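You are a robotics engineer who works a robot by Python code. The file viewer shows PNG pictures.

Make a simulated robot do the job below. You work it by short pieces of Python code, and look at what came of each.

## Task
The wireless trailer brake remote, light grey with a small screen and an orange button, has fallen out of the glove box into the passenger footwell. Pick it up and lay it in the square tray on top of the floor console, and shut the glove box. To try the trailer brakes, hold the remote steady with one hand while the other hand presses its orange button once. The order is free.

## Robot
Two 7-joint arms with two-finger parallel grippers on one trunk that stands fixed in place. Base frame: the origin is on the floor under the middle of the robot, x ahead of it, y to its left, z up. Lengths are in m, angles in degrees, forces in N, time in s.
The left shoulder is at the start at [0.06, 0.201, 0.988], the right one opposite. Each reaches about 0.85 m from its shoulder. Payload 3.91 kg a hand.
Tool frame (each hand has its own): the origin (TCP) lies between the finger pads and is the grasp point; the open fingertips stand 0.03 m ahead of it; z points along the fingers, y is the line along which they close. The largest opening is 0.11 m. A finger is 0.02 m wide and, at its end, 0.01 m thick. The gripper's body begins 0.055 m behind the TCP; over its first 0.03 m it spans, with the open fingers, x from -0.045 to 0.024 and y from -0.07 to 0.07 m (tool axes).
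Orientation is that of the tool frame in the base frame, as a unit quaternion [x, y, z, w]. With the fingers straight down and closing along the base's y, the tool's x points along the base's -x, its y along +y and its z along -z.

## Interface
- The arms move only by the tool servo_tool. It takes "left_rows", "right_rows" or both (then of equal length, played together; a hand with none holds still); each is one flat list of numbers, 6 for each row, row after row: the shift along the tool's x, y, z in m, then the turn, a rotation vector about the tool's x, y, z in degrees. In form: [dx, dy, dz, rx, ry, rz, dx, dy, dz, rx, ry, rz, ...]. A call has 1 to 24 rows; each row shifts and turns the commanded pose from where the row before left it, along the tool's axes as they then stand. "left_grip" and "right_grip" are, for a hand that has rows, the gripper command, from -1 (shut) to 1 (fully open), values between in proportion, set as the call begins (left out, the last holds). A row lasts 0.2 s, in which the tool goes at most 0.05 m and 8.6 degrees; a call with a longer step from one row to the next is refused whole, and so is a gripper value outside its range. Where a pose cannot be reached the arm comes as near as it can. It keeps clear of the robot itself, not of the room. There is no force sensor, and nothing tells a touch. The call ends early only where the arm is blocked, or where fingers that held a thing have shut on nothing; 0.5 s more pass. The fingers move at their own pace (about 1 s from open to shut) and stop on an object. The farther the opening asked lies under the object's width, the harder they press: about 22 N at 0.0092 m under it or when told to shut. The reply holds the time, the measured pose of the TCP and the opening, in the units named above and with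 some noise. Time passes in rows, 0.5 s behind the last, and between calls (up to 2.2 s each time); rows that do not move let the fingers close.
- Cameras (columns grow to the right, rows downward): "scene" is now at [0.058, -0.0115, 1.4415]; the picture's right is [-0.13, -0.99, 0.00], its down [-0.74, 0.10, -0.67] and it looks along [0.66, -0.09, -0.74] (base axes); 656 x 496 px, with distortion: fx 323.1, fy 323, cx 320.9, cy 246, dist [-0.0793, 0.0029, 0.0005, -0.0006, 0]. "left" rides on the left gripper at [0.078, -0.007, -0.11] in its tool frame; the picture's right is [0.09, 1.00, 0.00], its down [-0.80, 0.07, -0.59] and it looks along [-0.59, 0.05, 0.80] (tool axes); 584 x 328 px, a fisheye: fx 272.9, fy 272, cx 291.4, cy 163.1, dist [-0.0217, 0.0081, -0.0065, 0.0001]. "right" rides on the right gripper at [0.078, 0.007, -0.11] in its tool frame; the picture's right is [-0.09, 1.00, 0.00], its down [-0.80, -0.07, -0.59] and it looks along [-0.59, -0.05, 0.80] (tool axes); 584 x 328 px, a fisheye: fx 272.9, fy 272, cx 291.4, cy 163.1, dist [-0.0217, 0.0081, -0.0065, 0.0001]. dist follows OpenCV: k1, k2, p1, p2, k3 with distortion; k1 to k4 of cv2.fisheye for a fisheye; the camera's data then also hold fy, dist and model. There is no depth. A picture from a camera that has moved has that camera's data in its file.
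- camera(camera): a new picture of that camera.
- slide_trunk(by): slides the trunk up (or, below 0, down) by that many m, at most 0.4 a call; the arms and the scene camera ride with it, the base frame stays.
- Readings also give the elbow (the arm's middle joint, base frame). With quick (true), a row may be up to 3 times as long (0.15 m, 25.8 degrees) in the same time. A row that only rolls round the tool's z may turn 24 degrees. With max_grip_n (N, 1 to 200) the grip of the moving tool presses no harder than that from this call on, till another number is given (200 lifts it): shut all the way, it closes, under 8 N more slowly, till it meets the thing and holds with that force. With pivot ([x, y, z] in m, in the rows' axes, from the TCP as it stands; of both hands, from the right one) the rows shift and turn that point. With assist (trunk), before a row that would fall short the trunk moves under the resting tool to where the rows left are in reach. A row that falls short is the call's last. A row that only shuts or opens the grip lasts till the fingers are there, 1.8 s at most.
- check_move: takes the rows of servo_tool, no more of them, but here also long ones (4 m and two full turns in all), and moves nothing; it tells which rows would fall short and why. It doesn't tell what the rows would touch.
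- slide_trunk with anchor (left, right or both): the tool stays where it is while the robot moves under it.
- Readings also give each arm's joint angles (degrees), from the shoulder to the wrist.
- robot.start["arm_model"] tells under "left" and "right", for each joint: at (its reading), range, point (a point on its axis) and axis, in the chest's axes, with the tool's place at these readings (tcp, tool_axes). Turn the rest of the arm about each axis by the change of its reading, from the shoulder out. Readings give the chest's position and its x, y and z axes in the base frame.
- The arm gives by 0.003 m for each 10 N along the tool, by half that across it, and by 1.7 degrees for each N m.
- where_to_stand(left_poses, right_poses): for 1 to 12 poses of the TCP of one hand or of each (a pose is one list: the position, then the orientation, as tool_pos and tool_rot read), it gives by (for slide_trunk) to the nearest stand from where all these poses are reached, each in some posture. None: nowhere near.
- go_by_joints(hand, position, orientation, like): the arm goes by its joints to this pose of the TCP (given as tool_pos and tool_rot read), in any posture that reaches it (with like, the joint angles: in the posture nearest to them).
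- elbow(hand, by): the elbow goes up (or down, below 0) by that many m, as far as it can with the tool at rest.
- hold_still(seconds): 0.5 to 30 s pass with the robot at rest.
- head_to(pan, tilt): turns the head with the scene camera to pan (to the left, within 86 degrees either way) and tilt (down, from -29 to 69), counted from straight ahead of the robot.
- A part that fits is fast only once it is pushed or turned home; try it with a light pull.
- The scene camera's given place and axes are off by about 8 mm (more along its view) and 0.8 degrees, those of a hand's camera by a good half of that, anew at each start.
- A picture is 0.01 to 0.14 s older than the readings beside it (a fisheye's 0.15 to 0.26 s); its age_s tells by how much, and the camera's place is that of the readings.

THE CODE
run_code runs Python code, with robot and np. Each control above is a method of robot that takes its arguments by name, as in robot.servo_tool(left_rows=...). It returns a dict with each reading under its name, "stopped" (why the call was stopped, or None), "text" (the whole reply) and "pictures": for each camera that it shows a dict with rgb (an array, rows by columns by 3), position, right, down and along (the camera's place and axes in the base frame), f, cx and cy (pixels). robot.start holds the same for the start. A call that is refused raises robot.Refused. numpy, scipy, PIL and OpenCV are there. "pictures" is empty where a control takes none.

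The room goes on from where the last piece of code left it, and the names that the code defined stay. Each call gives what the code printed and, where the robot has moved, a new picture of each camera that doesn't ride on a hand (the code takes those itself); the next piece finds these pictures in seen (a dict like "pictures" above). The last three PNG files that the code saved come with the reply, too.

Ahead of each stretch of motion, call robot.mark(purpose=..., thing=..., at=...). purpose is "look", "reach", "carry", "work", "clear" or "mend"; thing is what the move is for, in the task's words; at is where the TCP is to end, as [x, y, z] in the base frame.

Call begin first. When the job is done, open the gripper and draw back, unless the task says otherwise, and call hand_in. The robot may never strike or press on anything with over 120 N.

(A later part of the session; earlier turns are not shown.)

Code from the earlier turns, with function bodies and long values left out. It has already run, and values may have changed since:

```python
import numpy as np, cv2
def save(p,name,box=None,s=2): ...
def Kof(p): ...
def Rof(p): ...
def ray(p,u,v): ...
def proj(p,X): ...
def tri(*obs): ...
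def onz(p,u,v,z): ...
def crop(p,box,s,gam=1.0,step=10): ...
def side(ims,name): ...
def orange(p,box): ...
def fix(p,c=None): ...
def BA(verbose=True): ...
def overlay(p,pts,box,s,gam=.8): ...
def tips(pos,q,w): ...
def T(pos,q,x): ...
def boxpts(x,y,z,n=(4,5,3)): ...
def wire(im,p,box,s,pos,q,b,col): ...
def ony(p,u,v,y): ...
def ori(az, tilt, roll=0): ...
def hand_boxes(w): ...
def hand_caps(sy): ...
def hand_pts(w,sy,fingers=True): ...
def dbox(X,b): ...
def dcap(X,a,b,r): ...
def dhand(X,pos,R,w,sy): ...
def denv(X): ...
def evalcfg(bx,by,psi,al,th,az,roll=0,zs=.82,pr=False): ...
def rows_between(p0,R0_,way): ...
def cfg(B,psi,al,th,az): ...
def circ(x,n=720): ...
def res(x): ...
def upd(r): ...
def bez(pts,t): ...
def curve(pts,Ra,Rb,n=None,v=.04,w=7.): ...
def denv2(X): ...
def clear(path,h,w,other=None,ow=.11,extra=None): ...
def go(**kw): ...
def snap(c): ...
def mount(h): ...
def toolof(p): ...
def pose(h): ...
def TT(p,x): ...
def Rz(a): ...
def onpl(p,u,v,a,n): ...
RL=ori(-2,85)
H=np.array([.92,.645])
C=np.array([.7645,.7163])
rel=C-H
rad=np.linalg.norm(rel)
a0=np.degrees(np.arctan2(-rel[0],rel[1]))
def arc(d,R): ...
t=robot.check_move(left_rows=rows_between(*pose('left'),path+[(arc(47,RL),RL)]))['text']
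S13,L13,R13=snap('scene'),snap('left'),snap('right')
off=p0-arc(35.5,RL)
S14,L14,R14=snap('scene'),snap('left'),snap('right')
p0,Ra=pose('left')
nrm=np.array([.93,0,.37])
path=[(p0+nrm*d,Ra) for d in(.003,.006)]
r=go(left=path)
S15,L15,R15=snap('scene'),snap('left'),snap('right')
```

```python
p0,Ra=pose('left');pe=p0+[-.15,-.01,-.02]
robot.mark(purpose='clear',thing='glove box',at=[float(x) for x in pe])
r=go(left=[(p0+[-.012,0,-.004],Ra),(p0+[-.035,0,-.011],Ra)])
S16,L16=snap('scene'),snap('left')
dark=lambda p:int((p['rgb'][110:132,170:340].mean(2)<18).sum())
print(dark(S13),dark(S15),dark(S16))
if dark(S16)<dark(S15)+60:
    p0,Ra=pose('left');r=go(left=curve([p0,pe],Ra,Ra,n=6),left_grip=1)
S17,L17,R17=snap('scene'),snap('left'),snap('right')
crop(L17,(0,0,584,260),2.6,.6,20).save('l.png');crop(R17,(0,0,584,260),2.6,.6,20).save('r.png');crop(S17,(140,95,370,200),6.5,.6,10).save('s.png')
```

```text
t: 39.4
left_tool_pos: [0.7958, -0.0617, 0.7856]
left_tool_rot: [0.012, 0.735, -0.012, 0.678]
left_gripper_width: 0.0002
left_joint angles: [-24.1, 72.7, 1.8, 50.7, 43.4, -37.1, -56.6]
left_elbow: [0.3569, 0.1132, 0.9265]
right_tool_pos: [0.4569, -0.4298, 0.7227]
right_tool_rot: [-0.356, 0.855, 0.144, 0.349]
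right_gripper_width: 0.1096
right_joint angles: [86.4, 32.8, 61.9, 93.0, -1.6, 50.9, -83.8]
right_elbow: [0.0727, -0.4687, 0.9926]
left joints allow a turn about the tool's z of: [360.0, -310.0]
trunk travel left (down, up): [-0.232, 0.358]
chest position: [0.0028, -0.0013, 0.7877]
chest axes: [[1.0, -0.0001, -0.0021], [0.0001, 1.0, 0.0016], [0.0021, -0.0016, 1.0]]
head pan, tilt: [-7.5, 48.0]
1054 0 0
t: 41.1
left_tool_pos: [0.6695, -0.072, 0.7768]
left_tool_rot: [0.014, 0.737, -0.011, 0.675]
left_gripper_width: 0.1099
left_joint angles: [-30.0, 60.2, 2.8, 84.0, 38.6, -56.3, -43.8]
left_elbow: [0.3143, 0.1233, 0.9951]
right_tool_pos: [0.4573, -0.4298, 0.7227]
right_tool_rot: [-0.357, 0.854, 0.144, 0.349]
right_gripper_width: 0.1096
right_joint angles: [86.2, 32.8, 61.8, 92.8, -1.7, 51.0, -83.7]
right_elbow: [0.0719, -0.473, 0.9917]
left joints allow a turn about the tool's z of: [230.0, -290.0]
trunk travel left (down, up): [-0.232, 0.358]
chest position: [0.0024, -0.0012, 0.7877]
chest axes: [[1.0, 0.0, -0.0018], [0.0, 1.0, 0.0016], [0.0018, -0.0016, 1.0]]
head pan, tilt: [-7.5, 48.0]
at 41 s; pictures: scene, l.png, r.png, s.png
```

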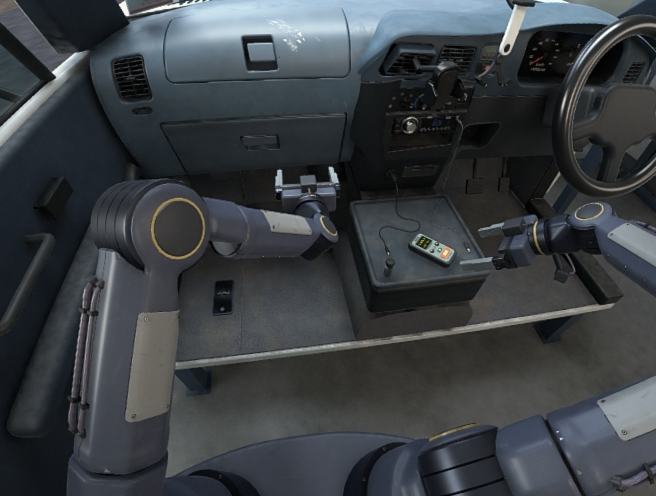

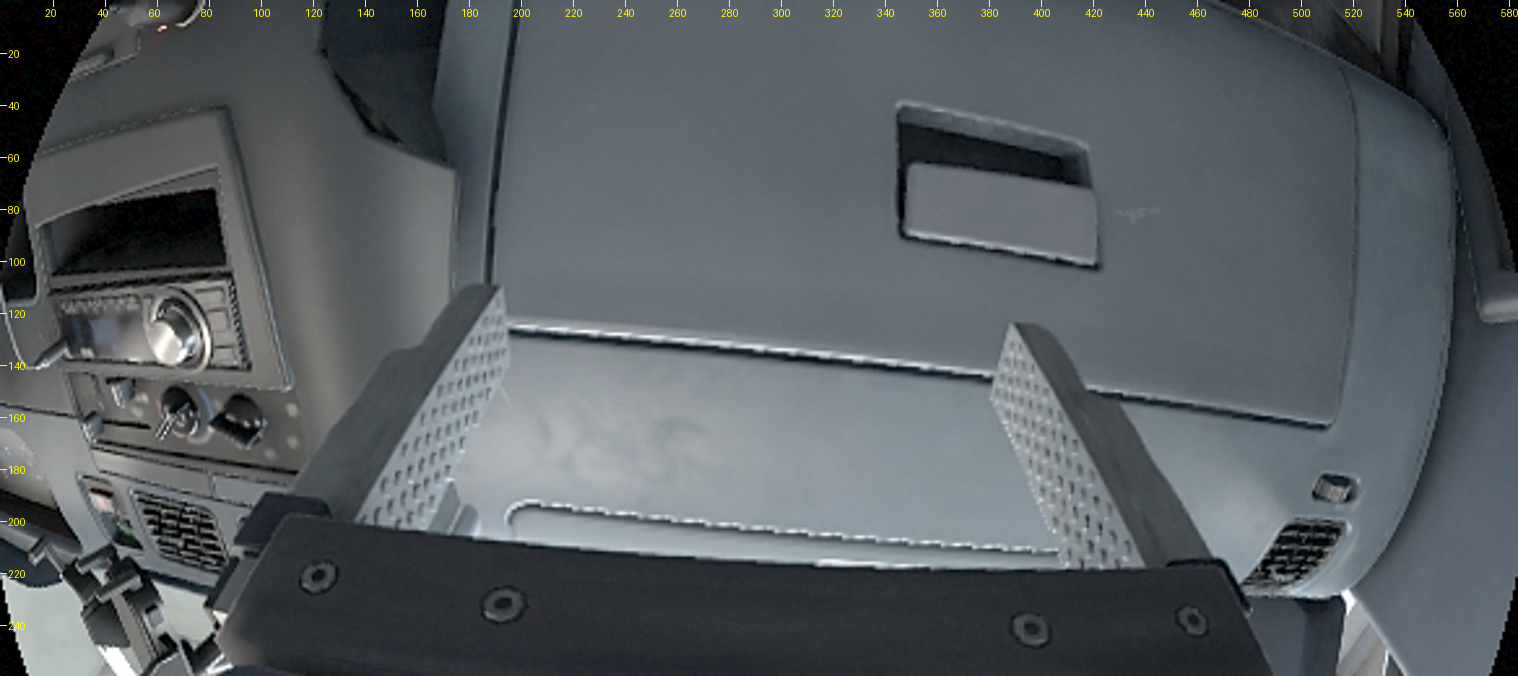

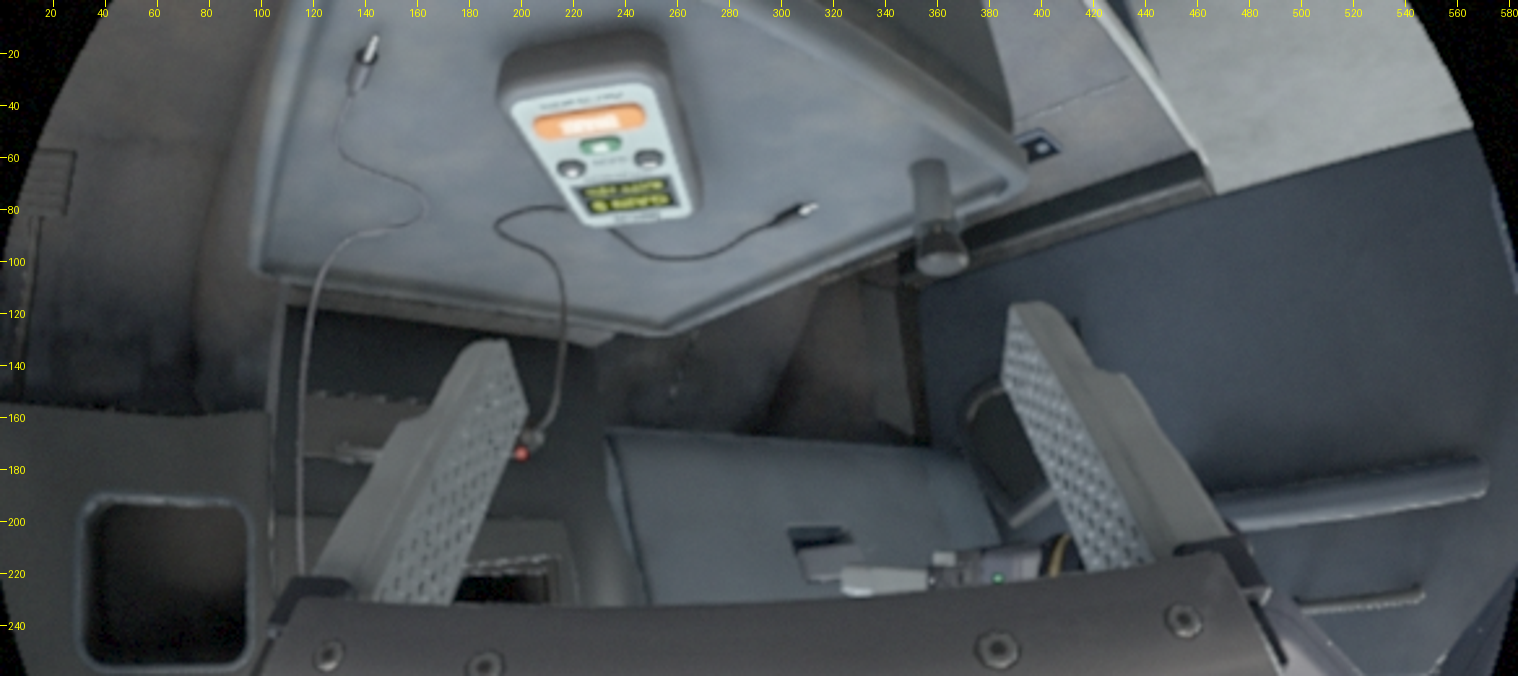

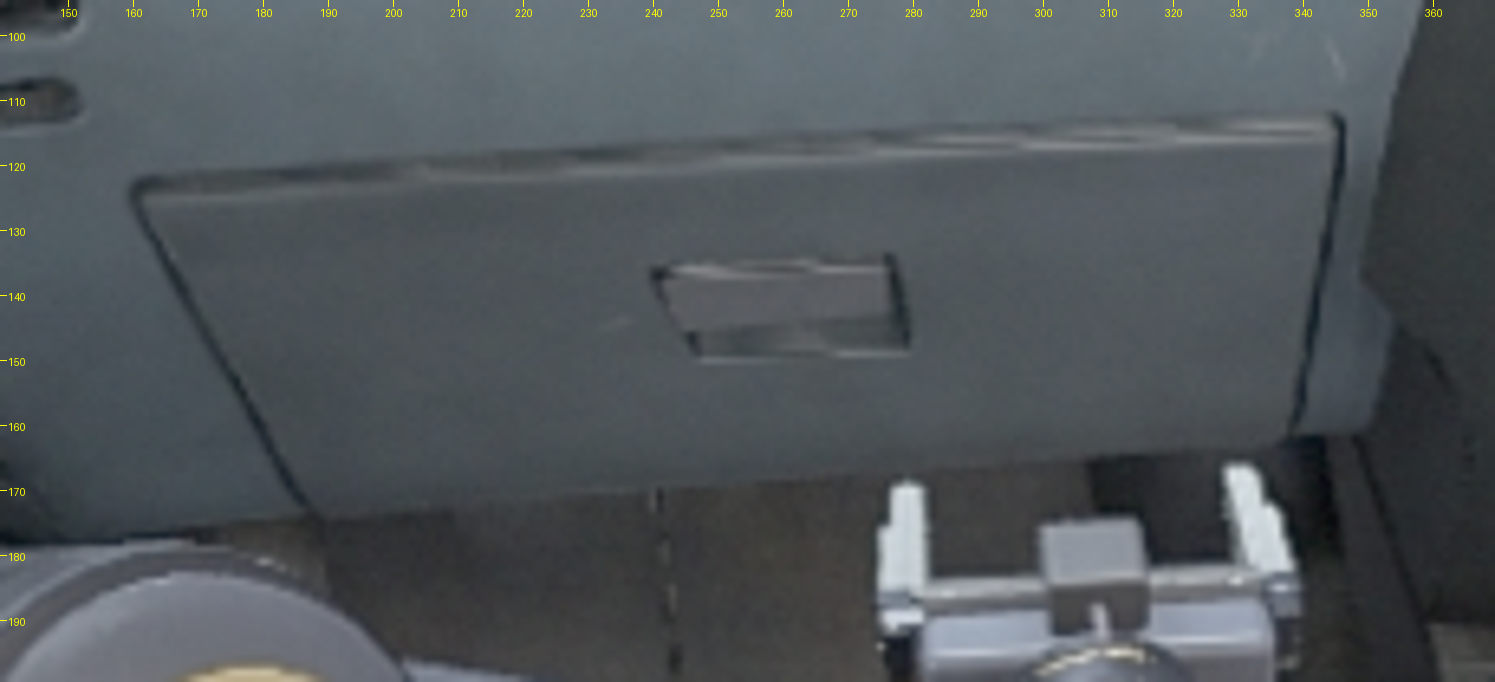

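Request:
hand_in()

```text
Handed in.
```

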